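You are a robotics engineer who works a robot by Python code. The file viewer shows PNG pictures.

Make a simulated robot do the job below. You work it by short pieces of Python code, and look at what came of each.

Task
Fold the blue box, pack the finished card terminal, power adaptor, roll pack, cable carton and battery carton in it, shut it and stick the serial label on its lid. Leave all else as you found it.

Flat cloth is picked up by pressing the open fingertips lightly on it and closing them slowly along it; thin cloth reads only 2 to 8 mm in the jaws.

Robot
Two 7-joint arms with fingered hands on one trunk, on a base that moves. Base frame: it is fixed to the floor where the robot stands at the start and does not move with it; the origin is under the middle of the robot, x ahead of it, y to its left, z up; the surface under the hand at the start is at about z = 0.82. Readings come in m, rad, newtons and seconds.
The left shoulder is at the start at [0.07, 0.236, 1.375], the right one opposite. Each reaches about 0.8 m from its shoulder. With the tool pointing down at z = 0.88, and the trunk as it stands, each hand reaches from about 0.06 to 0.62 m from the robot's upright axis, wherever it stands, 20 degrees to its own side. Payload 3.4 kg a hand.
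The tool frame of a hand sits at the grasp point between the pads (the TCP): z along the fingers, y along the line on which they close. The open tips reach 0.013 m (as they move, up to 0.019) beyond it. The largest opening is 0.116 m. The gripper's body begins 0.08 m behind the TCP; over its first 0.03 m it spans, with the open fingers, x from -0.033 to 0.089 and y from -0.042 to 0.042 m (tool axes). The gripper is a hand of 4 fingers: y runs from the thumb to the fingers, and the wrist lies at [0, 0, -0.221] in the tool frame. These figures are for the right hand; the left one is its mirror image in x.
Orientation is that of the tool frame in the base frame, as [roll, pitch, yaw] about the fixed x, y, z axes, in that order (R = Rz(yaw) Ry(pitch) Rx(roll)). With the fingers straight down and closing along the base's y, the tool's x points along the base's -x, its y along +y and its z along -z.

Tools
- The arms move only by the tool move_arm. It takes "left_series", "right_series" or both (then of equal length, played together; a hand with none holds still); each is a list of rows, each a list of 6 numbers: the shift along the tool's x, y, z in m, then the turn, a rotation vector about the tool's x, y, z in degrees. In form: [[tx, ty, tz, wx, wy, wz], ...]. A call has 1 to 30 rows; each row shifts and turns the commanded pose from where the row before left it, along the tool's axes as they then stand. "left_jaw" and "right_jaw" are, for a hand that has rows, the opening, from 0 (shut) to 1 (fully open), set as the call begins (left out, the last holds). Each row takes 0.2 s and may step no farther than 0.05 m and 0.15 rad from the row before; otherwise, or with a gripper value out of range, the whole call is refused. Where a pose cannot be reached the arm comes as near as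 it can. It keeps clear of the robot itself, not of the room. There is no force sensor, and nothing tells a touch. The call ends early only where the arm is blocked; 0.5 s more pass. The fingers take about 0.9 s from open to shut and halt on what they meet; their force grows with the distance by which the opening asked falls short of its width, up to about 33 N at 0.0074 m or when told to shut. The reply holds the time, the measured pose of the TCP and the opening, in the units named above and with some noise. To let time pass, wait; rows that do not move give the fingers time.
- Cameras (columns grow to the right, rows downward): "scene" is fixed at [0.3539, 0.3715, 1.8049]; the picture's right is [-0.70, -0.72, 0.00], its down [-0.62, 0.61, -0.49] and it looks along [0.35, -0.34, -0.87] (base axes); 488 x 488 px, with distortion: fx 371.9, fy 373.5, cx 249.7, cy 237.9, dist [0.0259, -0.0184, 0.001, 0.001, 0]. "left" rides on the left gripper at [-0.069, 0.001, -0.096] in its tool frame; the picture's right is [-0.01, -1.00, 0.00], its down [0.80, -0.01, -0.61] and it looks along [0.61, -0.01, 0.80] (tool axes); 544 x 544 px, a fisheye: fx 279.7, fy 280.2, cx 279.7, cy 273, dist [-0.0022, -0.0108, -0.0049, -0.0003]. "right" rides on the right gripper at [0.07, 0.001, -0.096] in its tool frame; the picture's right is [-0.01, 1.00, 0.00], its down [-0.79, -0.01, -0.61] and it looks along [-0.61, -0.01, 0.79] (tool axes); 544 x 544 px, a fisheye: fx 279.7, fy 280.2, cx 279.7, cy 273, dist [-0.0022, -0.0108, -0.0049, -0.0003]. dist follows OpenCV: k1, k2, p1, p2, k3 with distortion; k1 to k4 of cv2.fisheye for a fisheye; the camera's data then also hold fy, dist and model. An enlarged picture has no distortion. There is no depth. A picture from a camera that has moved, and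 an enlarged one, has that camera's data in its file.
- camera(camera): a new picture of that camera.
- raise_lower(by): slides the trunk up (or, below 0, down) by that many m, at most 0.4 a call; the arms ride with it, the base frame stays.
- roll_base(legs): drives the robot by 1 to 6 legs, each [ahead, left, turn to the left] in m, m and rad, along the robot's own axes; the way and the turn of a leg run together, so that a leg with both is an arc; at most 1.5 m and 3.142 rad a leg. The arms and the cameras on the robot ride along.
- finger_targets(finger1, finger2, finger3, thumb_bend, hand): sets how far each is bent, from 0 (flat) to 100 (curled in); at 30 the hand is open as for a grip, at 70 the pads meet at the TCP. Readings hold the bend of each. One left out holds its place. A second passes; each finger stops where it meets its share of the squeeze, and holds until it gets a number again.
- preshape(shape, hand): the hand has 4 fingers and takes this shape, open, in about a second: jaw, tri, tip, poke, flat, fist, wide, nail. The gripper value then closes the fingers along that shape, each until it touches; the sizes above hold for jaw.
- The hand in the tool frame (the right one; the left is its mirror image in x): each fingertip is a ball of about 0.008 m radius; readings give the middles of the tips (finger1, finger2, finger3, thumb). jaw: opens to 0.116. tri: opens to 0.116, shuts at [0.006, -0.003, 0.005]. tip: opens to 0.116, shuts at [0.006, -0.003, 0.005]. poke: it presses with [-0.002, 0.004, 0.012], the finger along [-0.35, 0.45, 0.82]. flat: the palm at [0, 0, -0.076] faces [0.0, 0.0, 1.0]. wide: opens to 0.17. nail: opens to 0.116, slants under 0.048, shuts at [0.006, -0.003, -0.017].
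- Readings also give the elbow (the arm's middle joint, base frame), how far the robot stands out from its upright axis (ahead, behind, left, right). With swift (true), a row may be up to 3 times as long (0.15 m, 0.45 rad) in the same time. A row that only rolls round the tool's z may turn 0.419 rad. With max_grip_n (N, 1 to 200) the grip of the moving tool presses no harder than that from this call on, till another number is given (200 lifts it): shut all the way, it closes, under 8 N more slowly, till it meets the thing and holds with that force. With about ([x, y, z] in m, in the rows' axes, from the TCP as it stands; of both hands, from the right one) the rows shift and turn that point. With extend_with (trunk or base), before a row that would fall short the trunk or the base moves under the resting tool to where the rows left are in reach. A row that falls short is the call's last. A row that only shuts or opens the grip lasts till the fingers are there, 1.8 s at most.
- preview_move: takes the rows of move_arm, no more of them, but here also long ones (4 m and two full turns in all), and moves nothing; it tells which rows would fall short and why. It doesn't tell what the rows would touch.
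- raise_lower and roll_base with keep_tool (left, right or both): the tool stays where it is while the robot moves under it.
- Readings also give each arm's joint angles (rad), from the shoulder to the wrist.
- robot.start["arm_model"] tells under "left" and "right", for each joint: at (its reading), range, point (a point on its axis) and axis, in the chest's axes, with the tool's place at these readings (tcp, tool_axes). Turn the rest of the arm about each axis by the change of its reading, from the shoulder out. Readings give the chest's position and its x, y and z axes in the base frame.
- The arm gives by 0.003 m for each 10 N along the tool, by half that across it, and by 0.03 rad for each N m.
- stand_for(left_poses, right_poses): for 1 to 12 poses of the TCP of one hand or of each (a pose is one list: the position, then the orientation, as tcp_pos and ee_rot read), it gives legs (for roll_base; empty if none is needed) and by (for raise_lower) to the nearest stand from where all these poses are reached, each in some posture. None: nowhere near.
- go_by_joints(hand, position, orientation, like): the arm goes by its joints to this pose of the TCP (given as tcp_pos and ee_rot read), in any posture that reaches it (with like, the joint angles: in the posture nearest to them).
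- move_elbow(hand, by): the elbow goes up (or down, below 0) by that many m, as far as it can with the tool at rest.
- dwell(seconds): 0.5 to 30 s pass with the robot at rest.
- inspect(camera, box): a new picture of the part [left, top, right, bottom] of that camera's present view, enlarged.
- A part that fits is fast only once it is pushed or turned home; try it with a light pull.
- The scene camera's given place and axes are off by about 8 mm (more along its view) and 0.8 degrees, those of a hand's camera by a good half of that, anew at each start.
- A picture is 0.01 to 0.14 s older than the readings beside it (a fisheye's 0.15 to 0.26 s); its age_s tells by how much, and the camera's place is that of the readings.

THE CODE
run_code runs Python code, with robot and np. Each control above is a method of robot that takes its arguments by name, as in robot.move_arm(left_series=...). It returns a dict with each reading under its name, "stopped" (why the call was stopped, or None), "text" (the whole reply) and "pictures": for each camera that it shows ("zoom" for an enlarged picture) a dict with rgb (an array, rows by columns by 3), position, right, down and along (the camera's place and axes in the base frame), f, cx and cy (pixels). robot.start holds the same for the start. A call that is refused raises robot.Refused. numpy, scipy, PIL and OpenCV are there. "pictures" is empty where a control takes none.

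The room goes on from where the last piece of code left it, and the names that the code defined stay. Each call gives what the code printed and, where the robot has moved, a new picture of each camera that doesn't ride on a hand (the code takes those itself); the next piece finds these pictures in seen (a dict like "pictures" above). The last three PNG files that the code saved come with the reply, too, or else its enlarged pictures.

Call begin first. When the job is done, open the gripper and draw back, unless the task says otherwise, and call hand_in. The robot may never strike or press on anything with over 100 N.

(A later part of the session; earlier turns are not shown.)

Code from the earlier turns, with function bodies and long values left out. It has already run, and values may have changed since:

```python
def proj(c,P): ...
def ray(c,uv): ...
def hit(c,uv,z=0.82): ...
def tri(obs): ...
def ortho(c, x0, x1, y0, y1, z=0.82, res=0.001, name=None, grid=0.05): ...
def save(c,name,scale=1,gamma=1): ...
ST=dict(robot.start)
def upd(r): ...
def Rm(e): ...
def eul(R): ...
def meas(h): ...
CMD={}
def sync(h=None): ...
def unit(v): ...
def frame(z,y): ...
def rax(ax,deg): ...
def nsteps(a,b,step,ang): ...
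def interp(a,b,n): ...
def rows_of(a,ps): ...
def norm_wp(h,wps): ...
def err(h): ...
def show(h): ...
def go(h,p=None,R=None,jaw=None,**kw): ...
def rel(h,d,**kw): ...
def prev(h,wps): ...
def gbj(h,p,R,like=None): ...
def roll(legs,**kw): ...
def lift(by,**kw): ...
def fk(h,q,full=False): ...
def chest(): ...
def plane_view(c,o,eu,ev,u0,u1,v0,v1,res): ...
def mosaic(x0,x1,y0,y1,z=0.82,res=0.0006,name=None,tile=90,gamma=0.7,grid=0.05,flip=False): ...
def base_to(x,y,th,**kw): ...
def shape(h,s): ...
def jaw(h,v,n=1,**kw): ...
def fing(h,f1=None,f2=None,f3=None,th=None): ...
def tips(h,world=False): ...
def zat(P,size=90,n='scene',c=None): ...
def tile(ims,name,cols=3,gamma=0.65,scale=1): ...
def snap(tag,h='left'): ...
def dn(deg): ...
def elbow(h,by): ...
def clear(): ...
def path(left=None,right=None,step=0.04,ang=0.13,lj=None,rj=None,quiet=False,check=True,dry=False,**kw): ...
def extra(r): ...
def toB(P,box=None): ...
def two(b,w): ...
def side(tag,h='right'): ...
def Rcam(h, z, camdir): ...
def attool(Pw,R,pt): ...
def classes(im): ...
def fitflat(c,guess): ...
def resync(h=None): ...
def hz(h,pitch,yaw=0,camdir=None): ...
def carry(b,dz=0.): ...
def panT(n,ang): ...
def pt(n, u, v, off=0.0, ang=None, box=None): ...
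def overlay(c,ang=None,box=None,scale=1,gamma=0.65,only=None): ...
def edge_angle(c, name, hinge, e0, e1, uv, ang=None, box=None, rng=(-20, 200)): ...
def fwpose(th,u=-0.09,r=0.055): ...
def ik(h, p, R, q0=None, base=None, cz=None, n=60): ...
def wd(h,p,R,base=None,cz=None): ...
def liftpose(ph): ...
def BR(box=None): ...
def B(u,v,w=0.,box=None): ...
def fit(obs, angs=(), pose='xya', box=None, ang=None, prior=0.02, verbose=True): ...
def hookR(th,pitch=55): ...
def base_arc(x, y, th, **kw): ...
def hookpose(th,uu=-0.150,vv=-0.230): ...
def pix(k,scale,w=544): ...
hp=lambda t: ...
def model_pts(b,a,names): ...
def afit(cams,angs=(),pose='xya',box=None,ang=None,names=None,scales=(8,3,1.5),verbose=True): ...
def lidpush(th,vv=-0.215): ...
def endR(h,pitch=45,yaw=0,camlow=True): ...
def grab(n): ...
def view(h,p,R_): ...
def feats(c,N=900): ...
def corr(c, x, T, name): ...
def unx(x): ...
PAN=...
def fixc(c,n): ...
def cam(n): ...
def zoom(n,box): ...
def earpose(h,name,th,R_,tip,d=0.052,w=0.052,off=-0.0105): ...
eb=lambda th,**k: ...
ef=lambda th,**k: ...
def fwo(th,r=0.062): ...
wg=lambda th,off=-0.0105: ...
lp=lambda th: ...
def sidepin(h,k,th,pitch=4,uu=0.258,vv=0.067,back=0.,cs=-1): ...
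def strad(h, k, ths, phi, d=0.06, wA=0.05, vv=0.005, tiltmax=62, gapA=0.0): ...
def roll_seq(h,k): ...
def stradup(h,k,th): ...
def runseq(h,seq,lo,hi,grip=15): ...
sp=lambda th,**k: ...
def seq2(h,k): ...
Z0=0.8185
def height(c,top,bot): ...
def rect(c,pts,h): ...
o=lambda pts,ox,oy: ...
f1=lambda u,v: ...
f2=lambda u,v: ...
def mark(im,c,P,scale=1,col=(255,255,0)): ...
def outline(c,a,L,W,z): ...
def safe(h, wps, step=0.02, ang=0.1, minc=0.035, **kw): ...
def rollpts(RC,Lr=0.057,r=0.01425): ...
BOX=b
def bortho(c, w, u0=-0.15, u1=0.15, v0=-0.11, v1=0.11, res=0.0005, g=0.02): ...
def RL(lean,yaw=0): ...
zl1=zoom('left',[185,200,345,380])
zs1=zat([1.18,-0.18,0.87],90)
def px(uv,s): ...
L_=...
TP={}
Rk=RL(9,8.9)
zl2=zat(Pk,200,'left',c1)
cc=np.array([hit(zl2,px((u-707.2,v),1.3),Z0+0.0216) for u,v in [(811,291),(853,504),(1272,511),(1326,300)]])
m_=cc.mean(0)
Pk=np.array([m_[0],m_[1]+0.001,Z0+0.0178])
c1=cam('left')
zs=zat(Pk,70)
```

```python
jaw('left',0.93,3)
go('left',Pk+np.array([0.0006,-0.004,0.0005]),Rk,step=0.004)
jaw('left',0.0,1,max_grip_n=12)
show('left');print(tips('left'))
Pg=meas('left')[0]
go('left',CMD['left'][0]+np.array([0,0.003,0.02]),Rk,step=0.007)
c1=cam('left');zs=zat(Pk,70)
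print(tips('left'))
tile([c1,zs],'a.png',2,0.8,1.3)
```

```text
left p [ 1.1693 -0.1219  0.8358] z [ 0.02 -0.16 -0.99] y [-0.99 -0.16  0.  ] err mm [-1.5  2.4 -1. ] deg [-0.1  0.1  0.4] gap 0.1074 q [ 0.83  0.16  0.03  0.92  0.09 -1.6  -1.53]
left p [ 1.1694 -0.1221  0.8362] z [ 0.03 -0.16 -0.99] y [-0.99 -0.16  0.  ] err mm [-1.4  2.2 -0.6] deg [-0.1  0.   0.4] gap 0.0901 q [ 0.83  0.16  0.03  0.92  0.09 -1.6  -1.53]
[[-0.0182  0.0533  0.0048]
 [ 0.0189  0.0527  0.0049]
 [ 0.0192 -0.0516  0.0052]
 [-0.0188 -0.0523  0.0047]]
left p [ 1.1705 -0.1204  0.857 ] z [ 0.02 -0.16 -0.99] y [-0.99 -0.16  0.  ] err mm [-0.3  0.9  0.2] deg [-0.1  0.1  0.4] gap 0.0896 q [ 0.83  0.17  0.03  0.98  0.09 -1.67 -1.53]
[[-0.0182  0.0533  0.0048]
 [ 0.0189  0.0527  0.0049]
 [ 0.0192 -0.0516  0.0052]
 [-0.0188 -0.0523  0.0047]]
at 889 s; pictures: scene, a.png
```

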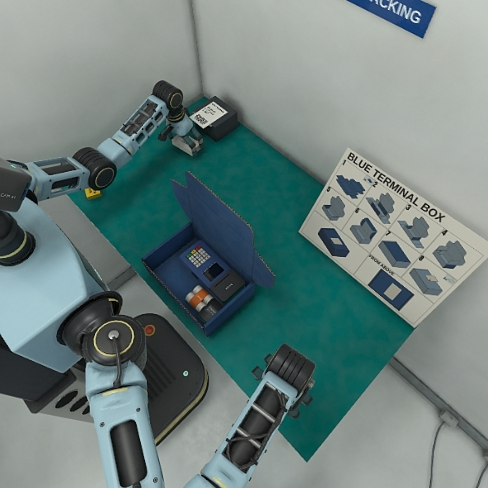

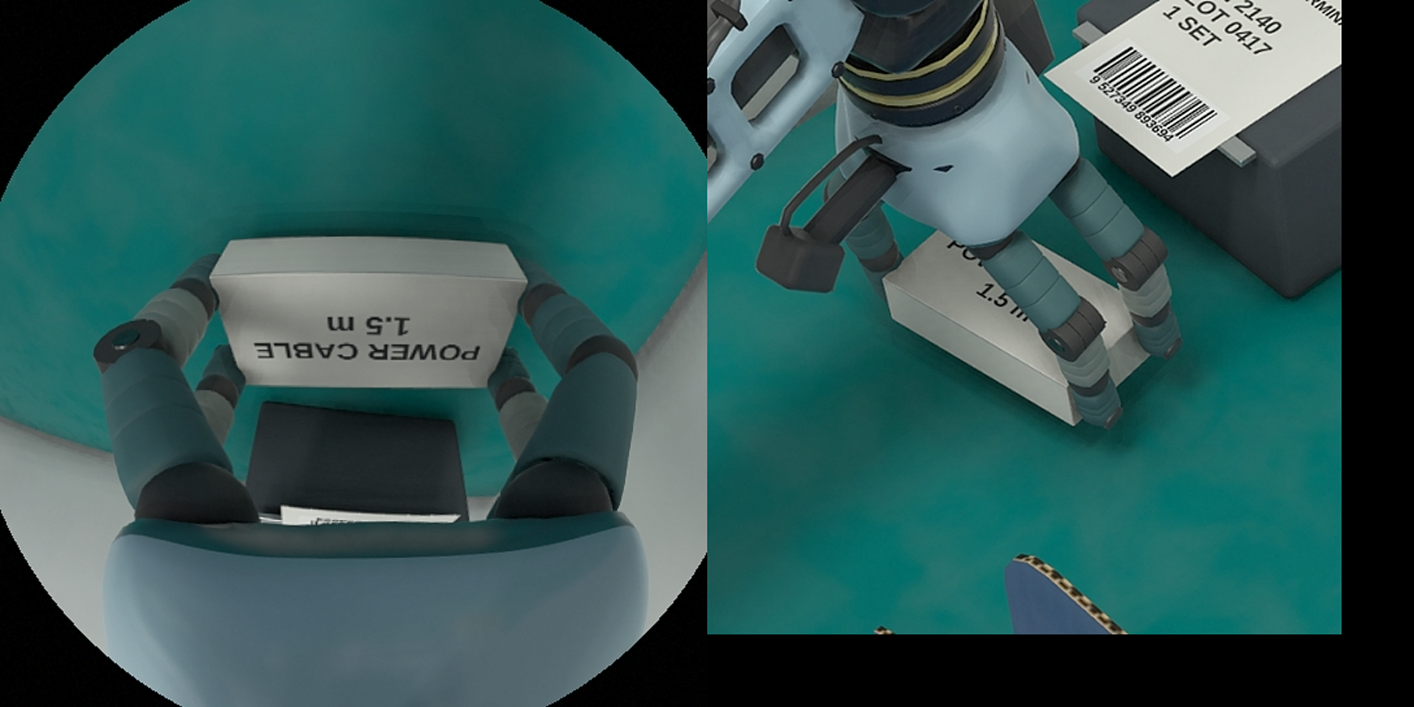

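```python
print(Pg)
safe('left',[(np.array([1.185,-0.05,0.90]),RL(14,4))])
lift(1.284-ST['chest position'][2])
safe('left',[(np.array([1.20,0.07,0.985]),RL(18,0))])
print(ST['stands out'],clear())
base_to(0.85,0.60,ST['robot x, y, heading'][2])
base_to(0.667,0.598,-np.pi/2)
resync();show('left');show('right')
```

```text
[ 1.1694 -0.1221  0.8362]
left p [ 1.1843 -0.0507  0.9013] z [ 0.02 -0.24 -0.97] y [-1.   -0.07 -0.  ] err mm [-0.7 -0.7  1.3] deg [ 0.3 -0.1  0.2] gap 0.0896 q [ 0.55  0.21  0.12  1.58  0.16 -1.91 -1.62]
clear 0.104 elbow [1.1448, 0.2688, 0.9737]
chest [0.8444, 0.5017, 1.2827] None [-0.791, 0.149]
left p [1.2025 0.071  0.9848] z [ 0.   -0.31 -0.95] y [-1.  0. -0.] err mm [ 2.5  1.  -0.2] deg [-0.  -0.2 -0. ] gap 0.0895 q [ 0.08  0.21  0.33  2.14  0.29 -1.96 -1.74]
clear 0.088 elbow [1.1446, 0.3862, 1.0223]
[0.462, 0.263, 0.427, 0.547] 0.088
base [0.8463, 0.5974, -1.572] stopped None out [0.463, 0.263, 0.427, 0.547]
base [0.6691, 0.5999, -1.567] stopped None out [0.462, 0.263, 0.428, 0.546]
left p [1.0284 0.1656 0.9853] z [ 0.   -0.31 -0.95] y [-1. -0. -0.] err mm [0. 0. 0.] deg [0. 0. 0.] gap 0.0896 q [ 0.08  0.21  0.33  2.14  0.29 -1.96 -1.74]
right p [0.2143 0.3324 1.0349] z [ 0.01  0.   -1.  ] y [ 1.   -0.    0.01] err mm [0. 0. 0.] deg [0. 0. 0.] gap 0.0852 q [ 1.3   2.08 -1.48  2.28  1.58 -1.37 -1.36]
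at 901 s; pictures: scene
```

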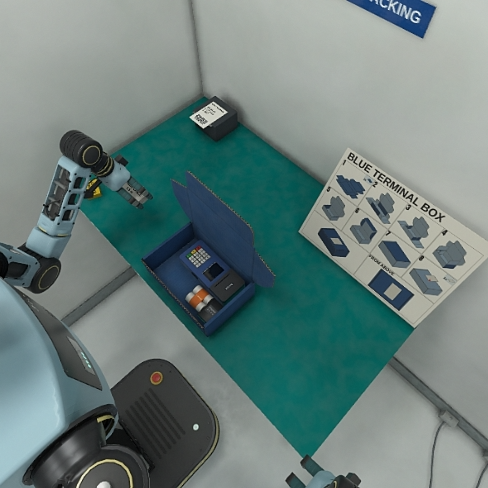

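```python
elbow('left',0.12)
Rp=RL(8,BOX['a'])
go('left',np.array([0.99,0.225,0.98]),RL(12),step=0.03,quiet=True)
go('left',B(0.052,0.038,0.13),Rp,step=0.03)
c1=cam('left');z=zat(B(0.0,0.02,0.04),130)
b_,a_=afit([z,c1],['fw','bw'],'xya')
tile([z,c1],'a.png',2,0.7,1.3)
print(toB(meas('left')[0]))
```

```text
left elbow [1.14, 0.5153, 1.1381] None [0.461, 0.263, 0.545, 0.546] [-0.1   1.02  0.05  2.14  0.92 -1.52 -1.12]
left p [0.8005 0.2202 0.9497] z [-0.   -0.14 -0.99] y [-1.    0.01 -0.  ] err mm [-1.5 -0.  -1.3] deg [-0.1 -0.   0. ] gap 0.0895 q [ 0.4   0.59 -0.78  2.19  0.63 -1.88 -0.58]
{'c': [0.7482, 0.1823], 'a': -0.4243} {'fw': 89.3, 'bw': 88.1} weight {'x': 55.0, 'y': 1016.0, 'a': 1909.0, 'fw': 1539.0, 'bw': 1791.0} inl 0.80
[0.0505 0.038  0.1287]
at 906 s; pictures: scene, a.png
```

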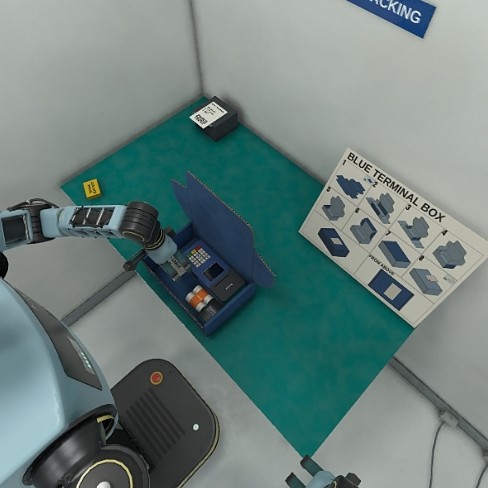

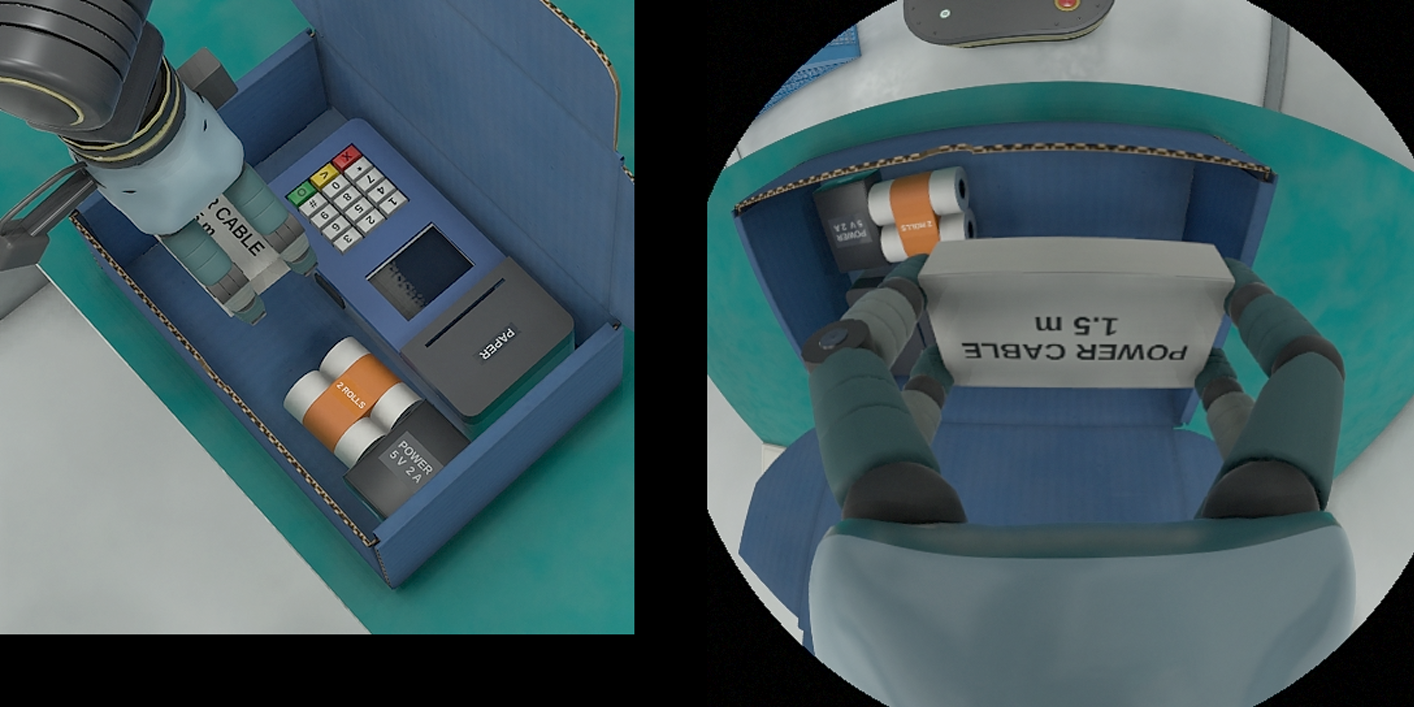

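```python
for w in (0.09,0.06,0.04):
    go('left',B(0.052,0.035,w),Rp,step=0.012)
print(toB(meas('left')[0]),toB(tips('left',True)))
c1=cam('left');z=zat(B(0.03,0.02,0.04),110)
tile([z,c1],'a.png',2,0.7,1.3)
```

```text
left p [0.801  0.2172 0.9104] z [-0.   -0.14 -0.99] y [-1.    0.01 -0.  ] err mm [-1.  -0.  -0.6] deg [-0. -0.  0.] gap 0.0895 q [ 0.36  0.6  -0.82  2.12  0.57 -1.76 -0.61]
left p [0.8026 0.2182 0.8823] z [-0.   -0.14 -0.99] y [-1.    0.01 -0.  ] err mm [0.6 1.  1.3] deg [-0. -0.  0.] gap 0.0895 q [ 0.32  0.6  -0.85  2.05  0.53 -1.68 -0.62]
left p [0.8024 0.2195 0.8619] z [ 0.   -0.14 -0.99] y [-1.    0.01 -0.  ] err mm [0.4 2.3 0.9] deg [-0.  -0.1  0. ] gap 0.0895 q [ 0.31  0.6  -0.87  2.01  0.51 -1.62 -0.63]
[0.0524 0.0373 0.0409] [[0.0001 0.0555 0.0332]
 [0.0002 0.0177 0.0386]
 [0.104  0.0176 0.0386]
 [0.1047 0.0553 0.0338]]
at 909 s; pictures: scene, a.png
```

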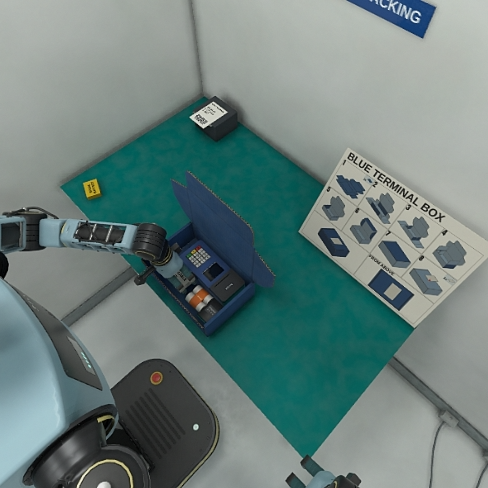

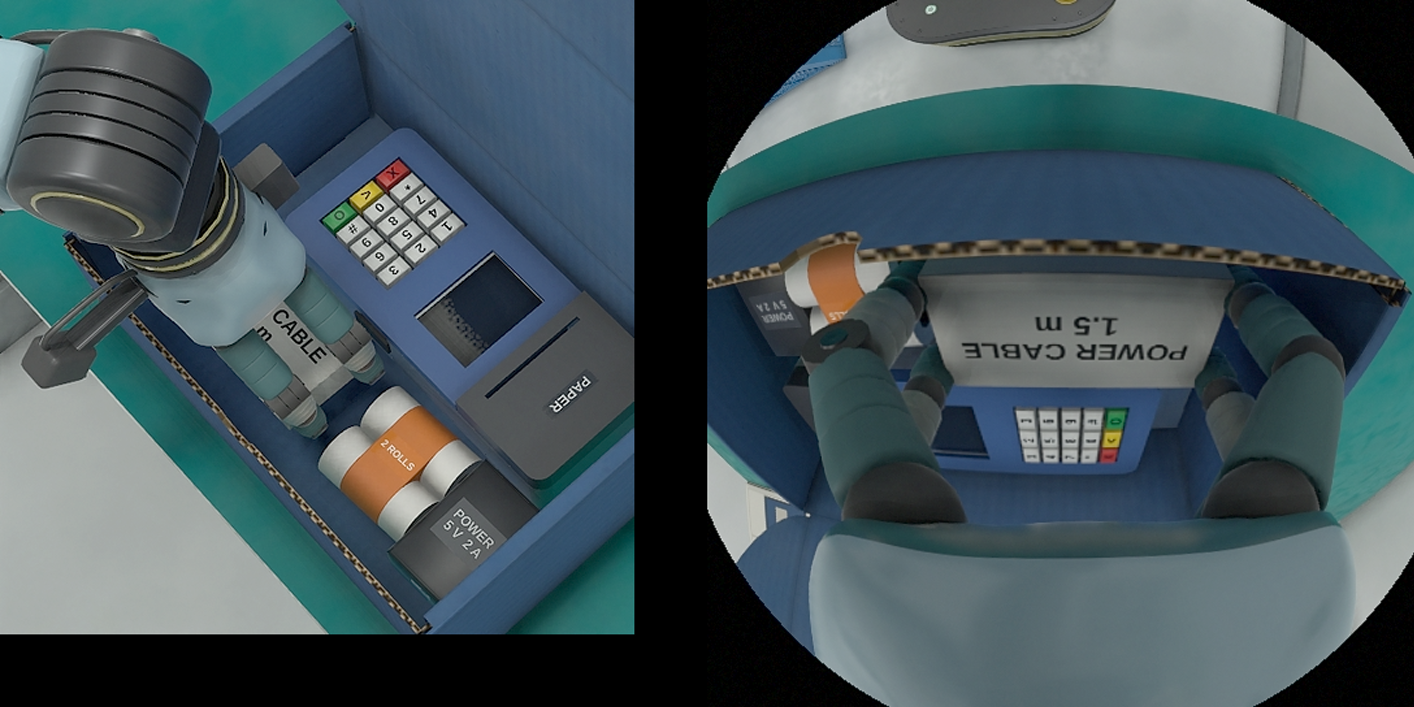

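```python
go('left',B(0.052,0.033,0.027),Rp,step=0.006)
go('left',B(0.052,0.033,0.018),Rp,step=0.004)
print(toB(meas('left')[0]))
jaw('left',0.85,3);show('left');print(toB(tips('left',True)))
go('left',B(0.052,0.034,0.05),Rp,step=0.008)
go('left',B(0.052,0.036,0.14),Rp,step=0.02)
c1=cam('left');z=zat(B(0.0,0.02,0.04),130)
tile([z,c1],'a.png',2,0.7,1.3)
save(bortho(c1,0.0216),'b.png')
```

```text
left p [0.8016 0.2151 0.8486] z [ 0.   -0.14 -0.99] y [-1.  0. -0.] err mm [-0.4 -0.1  0.6] deg [ 0.  -0.   0.2] gap 0.0895 q [ 0.3   0.59 -0.88  1.96  0.49 -1.58 -0.64]
left p [0.8013 0.2164 0.8377] z [-0.   -0.14 -0.99] y [-1.    0.01  0.  ] err mm [-0.7  1.2 -1.3] deg [-0.1  0.1  0. ] gap 0.0894 q [ 0.29  0.59 -0.89  1.94  0.48 -1.56 -0.64]
[0.0513 0.0342 0.0167]
left p [0.8018 0.2163 0.838 ] z [-0.   -0.14 -0.99] y [-1.    0.01  0.  ] err mm [-0.2  1.1 -1. ] deg [-0.   0.   0.1] gap 0.0981 q [ 0.29  0.59 -0.89  1.94  0.48 -1.55 -0.64]
[[-0.0055  0.0525  0.0095]
 [-0.0053  0.0147  0.0152]
 [ 0.1084  0.015   0.0148]
 [ 0.1084  0.0524  0.009 ]]
left p [0.8006 0.2168 0.8707] z [-0.   -0.14 -0.99] y [-1.    0.01  0.  ] err mm [-1.4  0.6 -0.3] deg [-0.1  0.1  0.1] gap 0.0997 q [ 0.32  0.6  -0.87  2.02  0.52 -1.65 -0.62]
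left p [0.8012 0.2193 0.9603] z [-0.   -0.14 -0.99] y [-1.    0.01  0.  ] err mm [-0.8  1.1 -0.7] deg [-0.1  0.   0.1] gap 0.0997 q [ 0.47  0.62 -0.82  2.2   0.7  -1.88 -0.54]
at 916 s; pictures: scene, a.png, b.png
```

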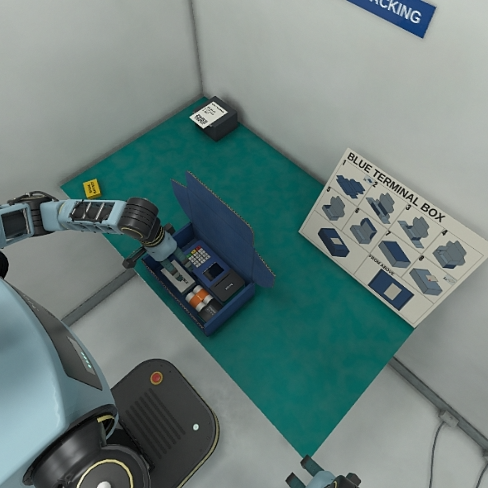

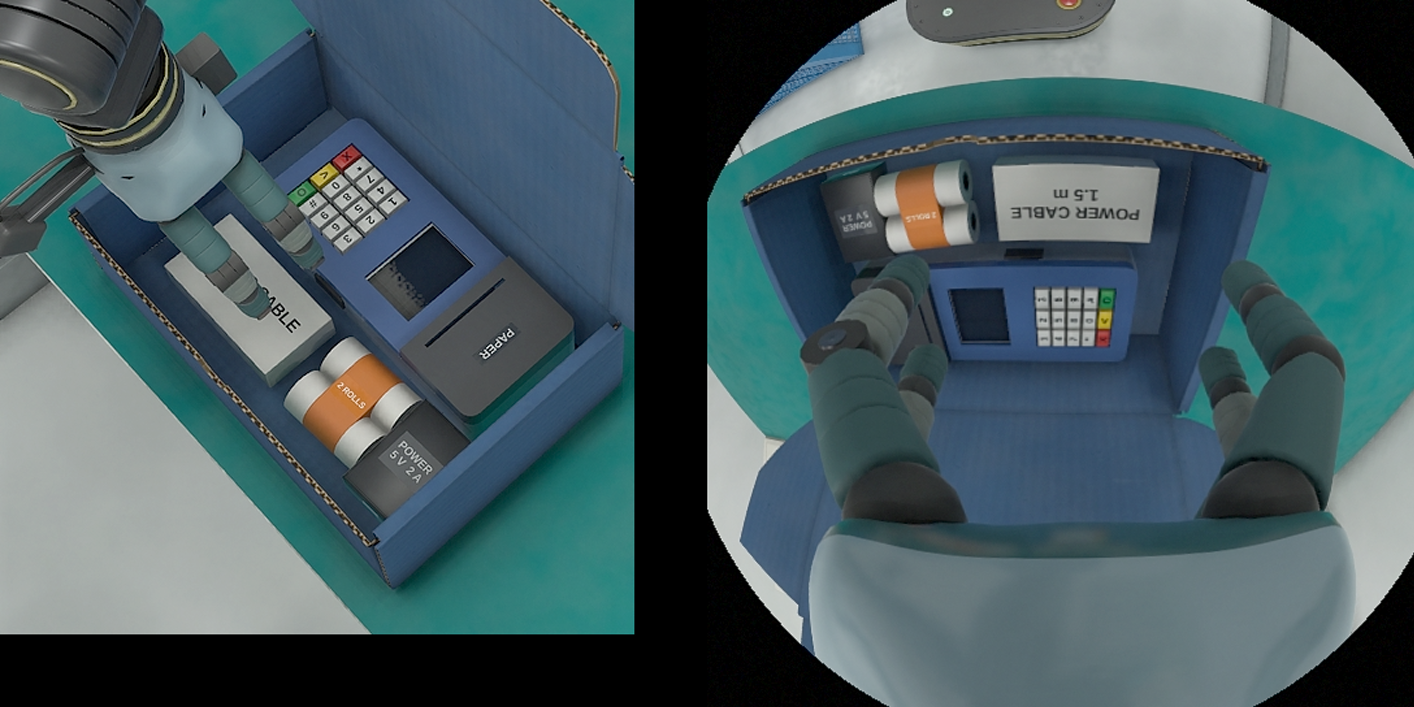

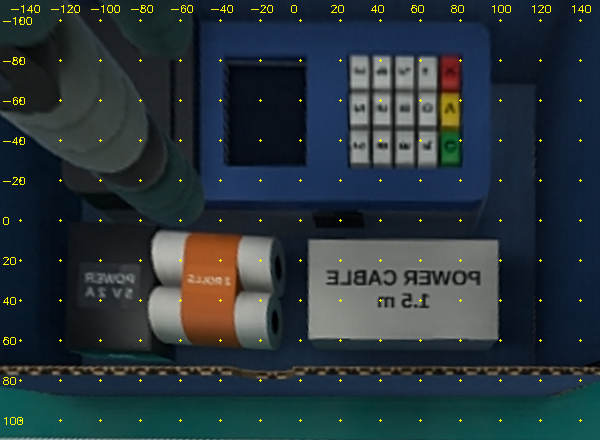

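```python
jaw('left',0.75,1)
go('left',B(0.06,0.05,0.16),Rp,step=0.03,quiet=True)
Rk=RL(6,-22)
Pk=np.array([1.245,0.223,Z0+0.016])
safe('left',[(np.array([1.05,0.235,0.97]),RL(8,-5)),(Pk-0.09*Rk[:,2],Rk)],step=0.025)
c1=cam('left');zl2=zat(Pk,160,'left',c1)
tile([c1,zl2],'a.png',2,0.8,1.3)
```

```text
WALL clearance 0.036
left p [1.2475 0.2324 0.9252] z [-0.04 -0.1  -0.99] y [-0.93  0.38  0.  ] err mm [-1.   0.7  1.2] deg [ 0.   0.1 -0.3] gap 0.0873 q [ 0.26  1.66 -0.8   1.47  1.8  -0.96 -2.18]
clear 0.036 elbow [1.1786, 0.5098, 1.2915]
at 928 s; pictures: scene, a.png
```

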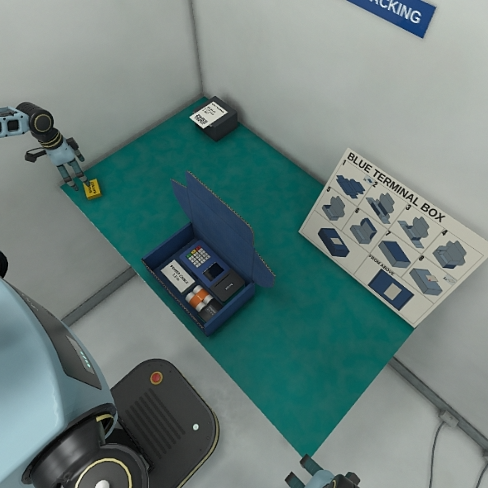

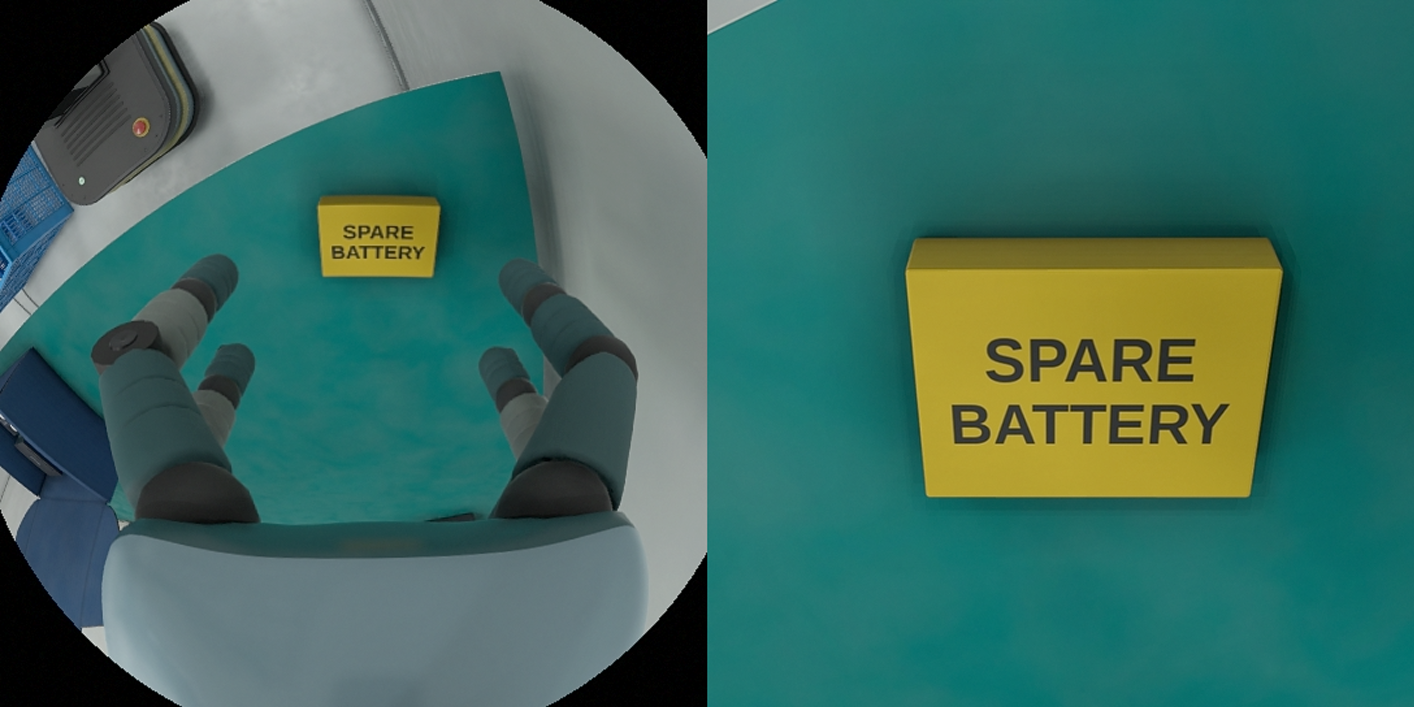

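```python
hb=height(zl2,px((906-707.2,269),1.3),px((915-707.2,238),1.3));print(hb,height(zl2,px((1283-707.2,269),1.3),px((1269-707.2,238),1.3)))
cc=np.array([hit(zl2,px((u-707.2,v),1.3),Z0+0.015) for u,v in [(906,269),(926,497),(1251,497),(1283,269)]]);print(np.round(cc,4),cc.mean(0))
print(np.degrees(np.arctan2(*(cc[3]-cc[0])[[1,0]])),np.linalg.norm(cc[3]-cc[0]),np.linalg.norm(cc[1]-cc[0]))
```

```text
0.01479999999999837 0.01479999999999837
[[1.2291 0.254  0.8335]
 [1.2132 0.2136 0.8335]
 [1.2723 0.1905 0.8335]
 [1.2876 0.2311 0.8335]] [1.2505 0.2223 0.8335]
-21.404626471248314 0.06278900969781984 0.04336951856096234
at 928 s; pictures: none, as the robot has not moved
```

```python
def settle(h,P,R,n=2,tol=0.0008):
    for i in range(n):
        ps=[]
        for k in range(2):
            upd(robot.dwell(seconds=0.5));ps.append(meas(h)[0])
        e_=P-np.mean(ps,0)
        if np.linalg.norm(e_)<tol: break
        go(h,CMD[h][0]+np.clip(e_,-0.004,0.004),R,quiet=True)
    show(h);print('off',np.round((meas(h)[0]-P)*1e3,1))
Rk=RL(3,-21.4);Pk=np.array([1.2505,0.2223,Z0+0.0150])
jaw('left',0.68,1)
go('left',Pk-0.03*Rk[:,2],Rk,step=0.015)
settle('left',Pk-0.03*Rk[:,2],Rk)
c1=cam('left');zl2=zat(Pk,220,'left',c1)
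go('left',CMD['left'][0]+0.029*Rk[:,2],Rk,step=0.007)
settle('left',Pk,Rk,1)
c2=cam('left');zs=zat(Pk,60)
tile([zl2,c2,zs],'a.png',3,0.8,1)
print(tips('left',True))
```

```text
left p [1.2506 0.2241 0.862 ] z [-0.02 -0.05 -1.  ] y [-0.93  0.37 -0.  ] err mm [-0.5  0.3 -1.5] deg [-0.3  0.  -0.2] gap 0.0797 q [ 0.29  1.42 -0.78  1.29  1.6  -1.02 -2.17]
WALL clearance 0.035
WALL clearance 0.035
WALL clearance 0.036
left p [1.251  0.2234 0.8637] z [-0.02 -0.05 -1.  ] y [-0.93  0.37 -0.  ] err mm [ 0.7  2.2 -0.4] deg [-0.2 -0.  -0.1] gap 0.0797 q [ 0.3   1.42 -0.77  1.29  1.59 -1.03 -2.16]
off [-0.1 -0.4  0.2]
left p [1.2504 0.2214 0.8327] z [-0.02 -0.05 -1.  ] y [-0.93  0.37 -0.  ] err mm [ 0.7  1.6 -2.5] deg [-0.2  0.  -0.2] gap 0.0798 q [ 0.31  1.32 -0.78  1.18  1.54 -1.01 -2.2 ]
WALL clearance 0.036
WALL clearance 0.036
left p [1.2496 0.2224 0.8347] z [-0.02 -0.05 -1.  ] y [-0.93  0.37 -0.  ] err mm [-0.4  1.8 -1.4] deg [-0.2 -0.  -0.1] gap 0.08 q [ 0.3   1.32 -0.78  1.19  1.54 -1.01 -2.2 ]
off [-0.9  0.1  1.2]
[[1.2119 0.2575 0.8285]
 [1.1988 0.2218 0.8306]
 [1.2867 0.1878 0.8298]
 [1.3005 0.2228 0.8288]]
at 936 s; pictures: scene, a.png
```

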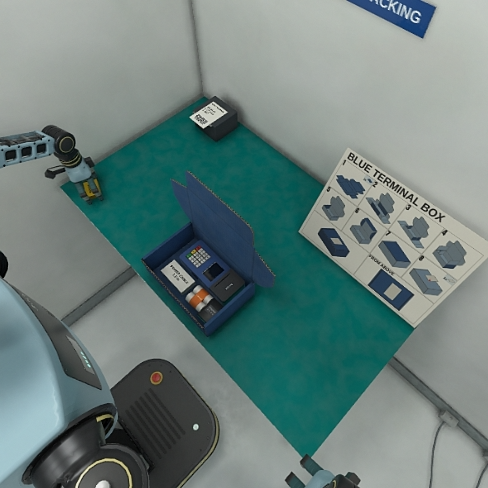

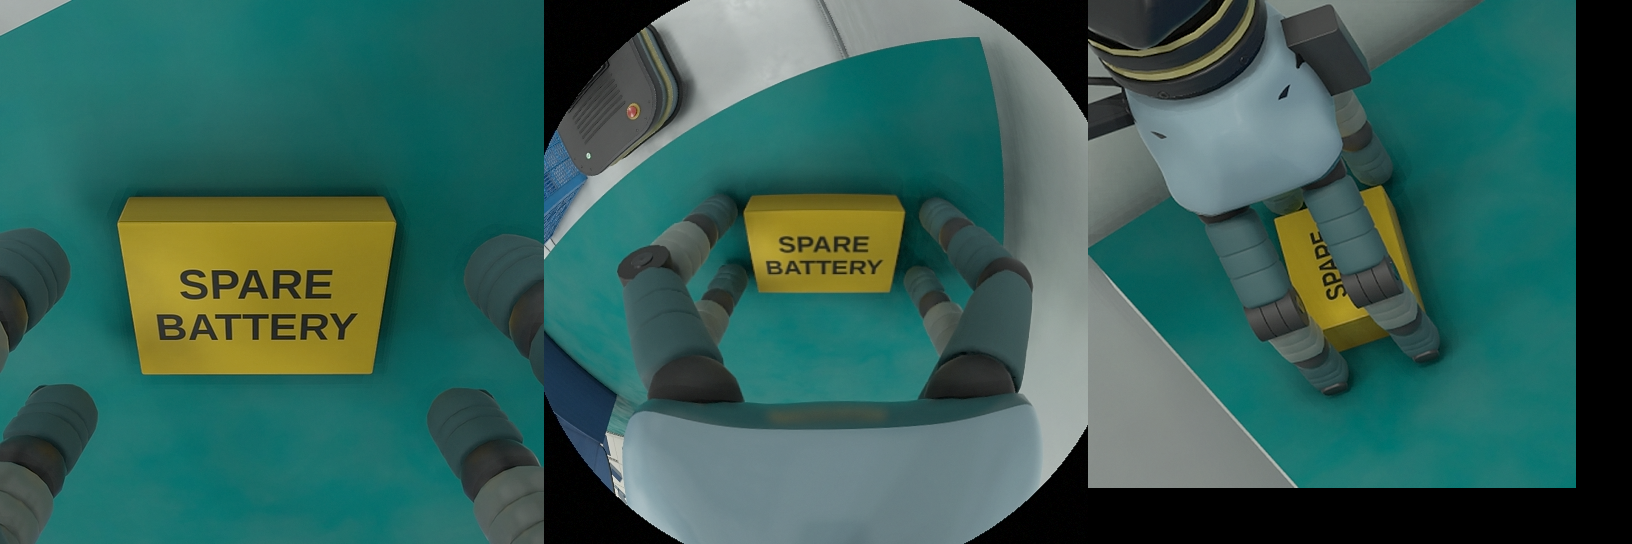

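```python
jaw('left',0.0,1,max_grip_n=8);jaw('left',0.0,3)
show('left');print(tips('left'))
Pg=meas('left')[0]
go('left',CMD['left'][0]+np.array([0,0,0.03]),Rk,step=0.008)
c2=cam('left');zs=zat(Pk+[0,0,0.02],60)
print(tips('left'))
tile([c2,zs],'a.png',2,0.8,1.2)
```

```text
left p [1.2497 0.2224 0.835 ] z [-0.02 -0.05 -1.  ] y [-0.93  0.37 -0.  ] err mm [-0.3  1.8 -1.1] deg [-0.2  0.  -0.2] gap 0.0587 q [ 0.3   1.32 -0.78  1.19  1.54 -1.01 -2.2 ]
[[-0.0189  0.0379  0.0053]
 [ 0.0188  0.0368  0.0054]
 [ 0.019  -0.0378  0.0048]
 [-0.0198 -0.0371  0.0035]]
left p [1.2518 0.2206 0.8654] z [-0.02 -0.05 -1.  ] y [-0.93  0.37 -0.  ] err mm [ 1.8 -0.  -0.7] deg [-0.2 -0.  -0.1] gap 0.0587 q [ 0.3   1.4  -0.76  1.27  1.57 -1.04 -2.17]
WALL clearance 0.037
[[-0.0189  0.0379  0.0053]
 [ 0.0188  0.0368  0.0054]
 [ 0.019  -0.0378  0.0048]
 [-0.0198 -0.0371  0.0035]]
at 940 s; pictures: scene, a.png
```

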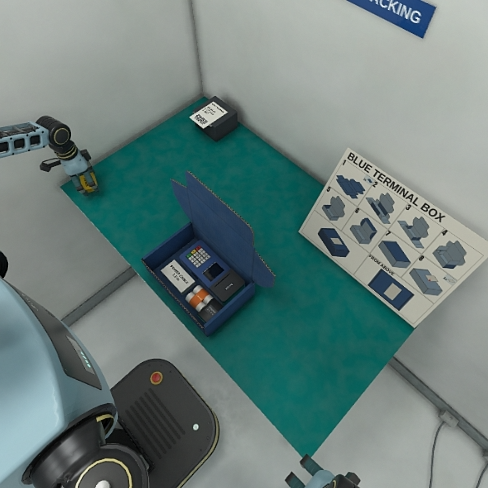

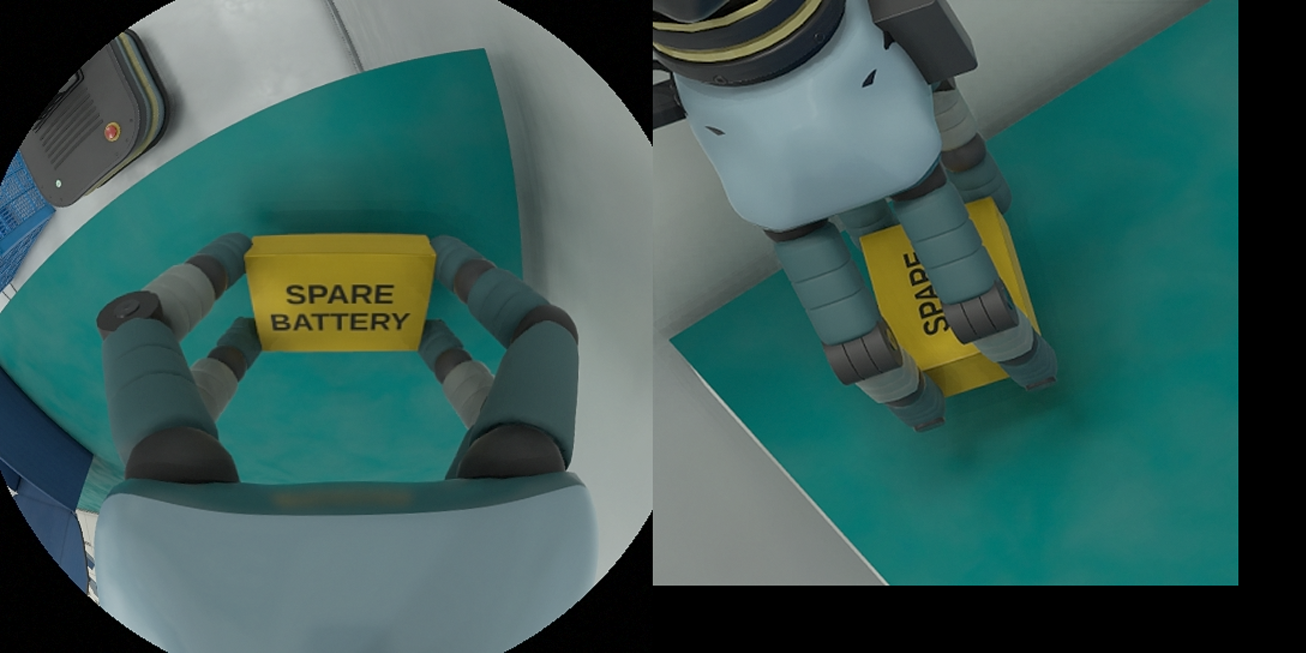

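```python
Rp=RL(3,BOX['a'])
safe('left',[(np.array([1.22,0.225,0.93]),Rk),(np.array([1.05,0.23,0.96]),RL(3,-8)),(B(0.05,0.036,0.135),Rp)],step=0.025)
go('left',B(0.05,0.034,0.06),Rp,step=0.015)
c1=cam('left');z=zat(B(0.03,0.02,0.04),110)
tile([z,c1],'a.png',2,0.7,1.2)
print(toB(meas('left')[0]))
```

```text
left p [0.7986 0.2189 0.9558] z [-0.   -0.05 -1.  ] y [-1.    0.01  0.  ] err mm [-1.4  0.7 -0.2] deg [-0.1  0.2  0.1] gap 0.0587 q [ 0.61  0.66 -0.93  2.12  0.87 -1.84 -0.47]
clear 0.234 elbow [1.0552, 0.3814, 1.1077]
left p [0.8007 0.2193 0.8798] z [-0.   -0.05 -1.  ] y [-1.    0.01  0.  ] err mm [ 0.7  3.1 -1.2] deg [0.1 0.2 0. ] gap 0.0587 q [ 0.52  0.66 -1.02  1.99  0.74 -1.64 -0.54]
[0.0507 0.0371 0.0588]
at 952 s; pictures: scene, a.png
```

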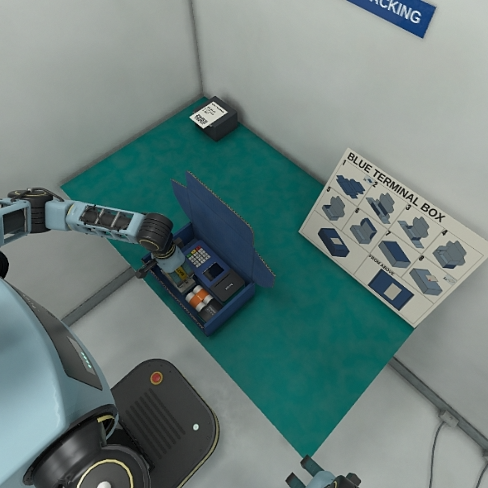

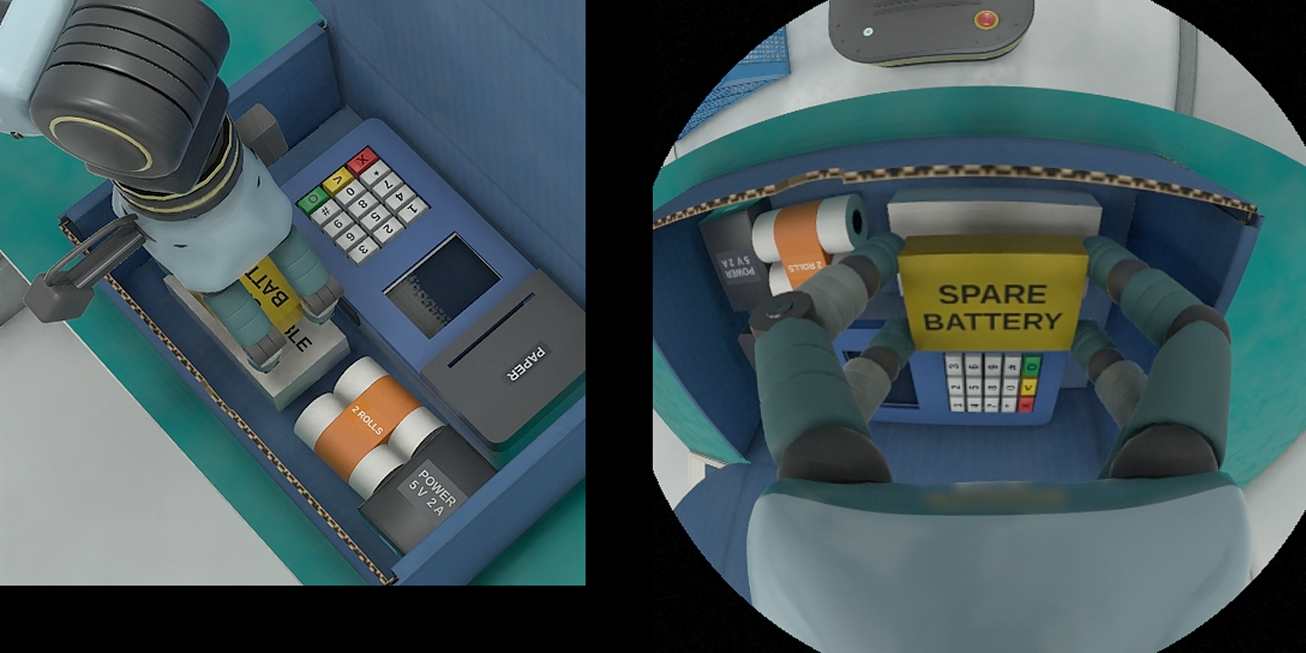

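```python
go('left',B(0.05,0.031,0.046),Rp,step=0.006)
go('left',B(0.05,0.031,0.0385),Rp,step=0.003)
print(toB(meas('left')[0]))
jaw('left',0.63,3);show('left')
go('left',B(0.05,0.032,0.06),Rp,step=0.008)
go('left',B(0.05,0.04,0.14),RL(6,BOX['a']),step=0.02)
jaw('left',0.8,2)
c1=cam('left')
go('left',B(0.25,0.06,0.15),RL(6,BOX['a']),step=0.03)
z=zat(B(0.0,0.0,0.04),130)
tile([z,c1],'a.png',2,0.7,1.3)
save(bortho(c1,0.036),'b.png')
```

```text
left p [0.7992 0.215  0.8658] z [-0.   -0.05 -1.  ] y [-1.    0.01  0.  ] err mm [-0.7  1.8 -1.2] deg [0.  0.2 0.1] gap 0.0587 q [ 0.51  0.65 -1.03  1.94  0.72 -1.6  -0.55]
left p [0.7981 0.2141 0.8598] z [-0.   -0.05 -1.  ] y [-1.    0.01  0.  ] err mm [-1.8  0.9  0.3] deg [0.  0.2 0.1] gap 0.0586 q [ 0.51  0.64 -1.04  1.92  0.71 -1.59 -0.56]
[0.0481 0.0319 0.0388]
left p [0.7981 0.2141 0.8594] z [-0.   -0.05 -1.  ] y [-1.    0.01  0.  ] err mm [-1.8  0.9 -0.1] deg [0.1 0.  0. ] gap 0.0731 q [ 0.51  0.64 -1.04  1.92  0.71 -1.59 -0.56]
left p [0.8007 0.2147 0.8812] z [-0.   -0.05 -1.  ] y [-1.  0.  0.] err mm [0.7 0.5 0.2] deg [-0.   0.2  0.2] gap 0.0748 q [ 0.52  0.66 -1.01  1.98  0.74 -1.64 -0.54]
left p [0.7999 0.2243 0.963 ] z [-0.   -0.1  -0.99] y [-1.    0.01  0.  ] err mm [-0.1  2.1  2. ] deg [0.2 0.1 0.1] gap 0.0749 q [ 0.6   0.69 -0.93  2.19  0.83 -1.83 -0.45]
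left p [0.9998 0.2389 0.9704] z [ 0.   -0.1  -0.99] y [-1.    0.01 -0.  ] err mm [-0.4 -1.8 -0.6] deg [-0.  -0.1 -0. ] gap 0.0928 q [ 0.28  1.53 -0.61  2.27  1.25 -1.27 -0.82]
at 962 s; pictures: scene, a.png, b.png
```

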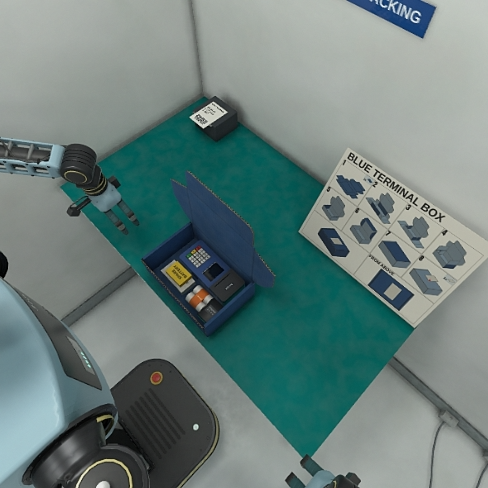

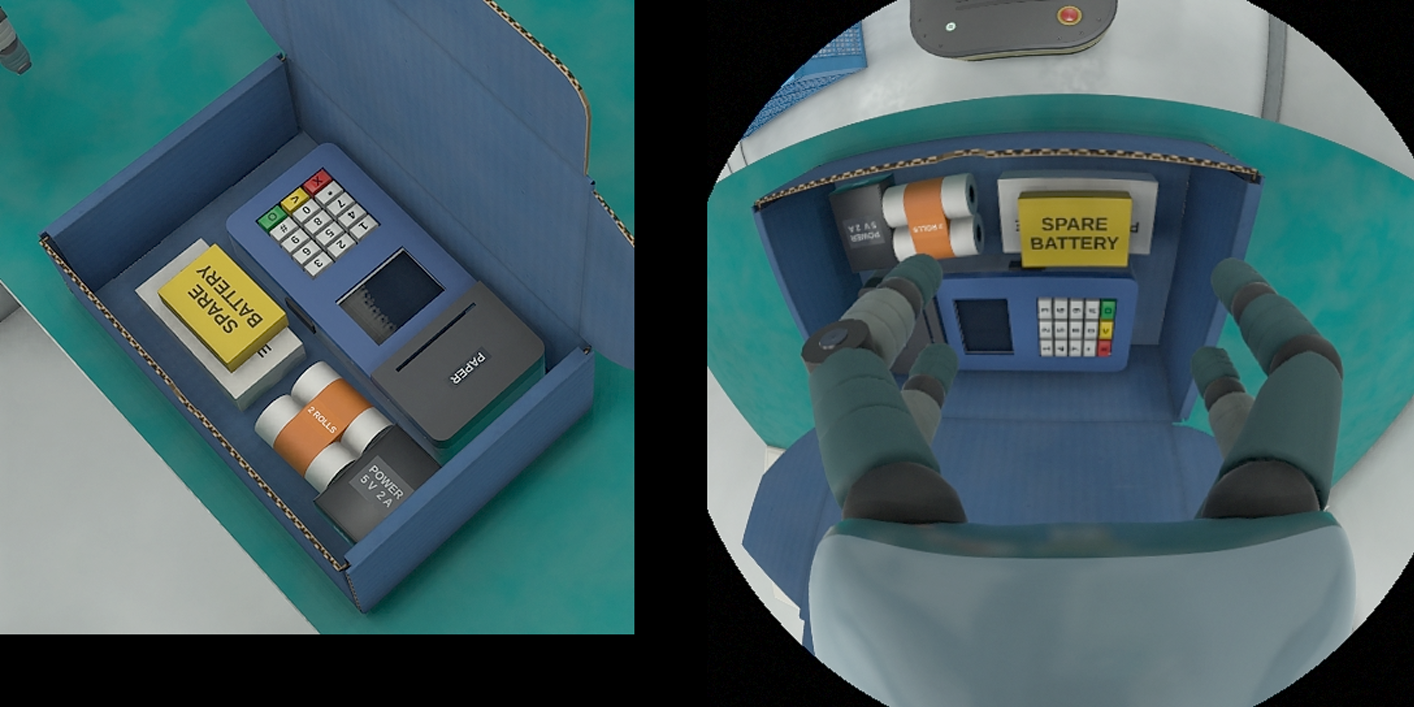

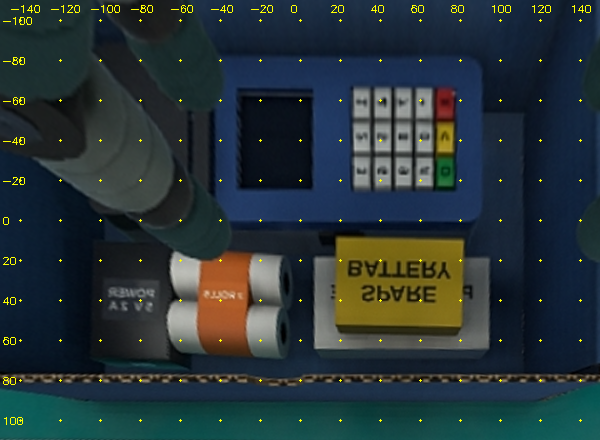

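```python
for k in ['lid','tuck','wingp','wingm','bw','fw']: print(k,PAN[k])
zb=zoom('scene',[300,150,470,320])
save(np.rot90(zb['rgb'],0),'a.png',2,0.9)
z=zat(B(0,-0.08,0.17),190);save(overlay(z,scale=2),'b.png')
```

```text
lid ('bw', ((0.0, -167.2836), (-1, 0)), [(-122.452, -167.2836), (122.452, -167.2836), (122.452, -334.972), (-122.452, -334.972)])
tuck ('lid', ((0.0, -334.972), (-1, 0)), [(-118.404, -334.972), (118.404, -334.972), (118.404, -387.596), (111.32000000000001, -402.776), (96.14, -409.45520000000005), (-96.14, -409.45520000000005), (-111.32000000000001, -402.776), (-118.404, -387.596)])
wingp ('lid', ((122.452, 0.0), (0, -1)), [(122.452, -167.992), (134.596, -170.016), (153.824, -183.172), (177.1, -209.484), (193.292, -239.844), (193.292, -303.094), (122.452, -328.9)])
wingm ('lid', ((-122.452, 0.0), (0, 1)), [(-122.452, -167.992), (-134.596, -170.016), (-153.824, -183.172), (-177.1, -209.484), (-193.292, -239.844), (-193.292, -303.094), (-122.452, -328.9)])
bw ('base', ((0.0, -87.032), (-1, 0)), [(-129.9408, -87.032), (129.9408, -87.032), (129.9408, -167.2836), (-129.9408, -167.2836)])
fw ('base', ((0.0, 87.032), (1, 0)), [(-129.9408, 87.032), (129.9408, 87.032), (129.9408, 166.6764), (-129.9408, 166.6764)])
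at 962 s; pictures: a.png, b.png
```

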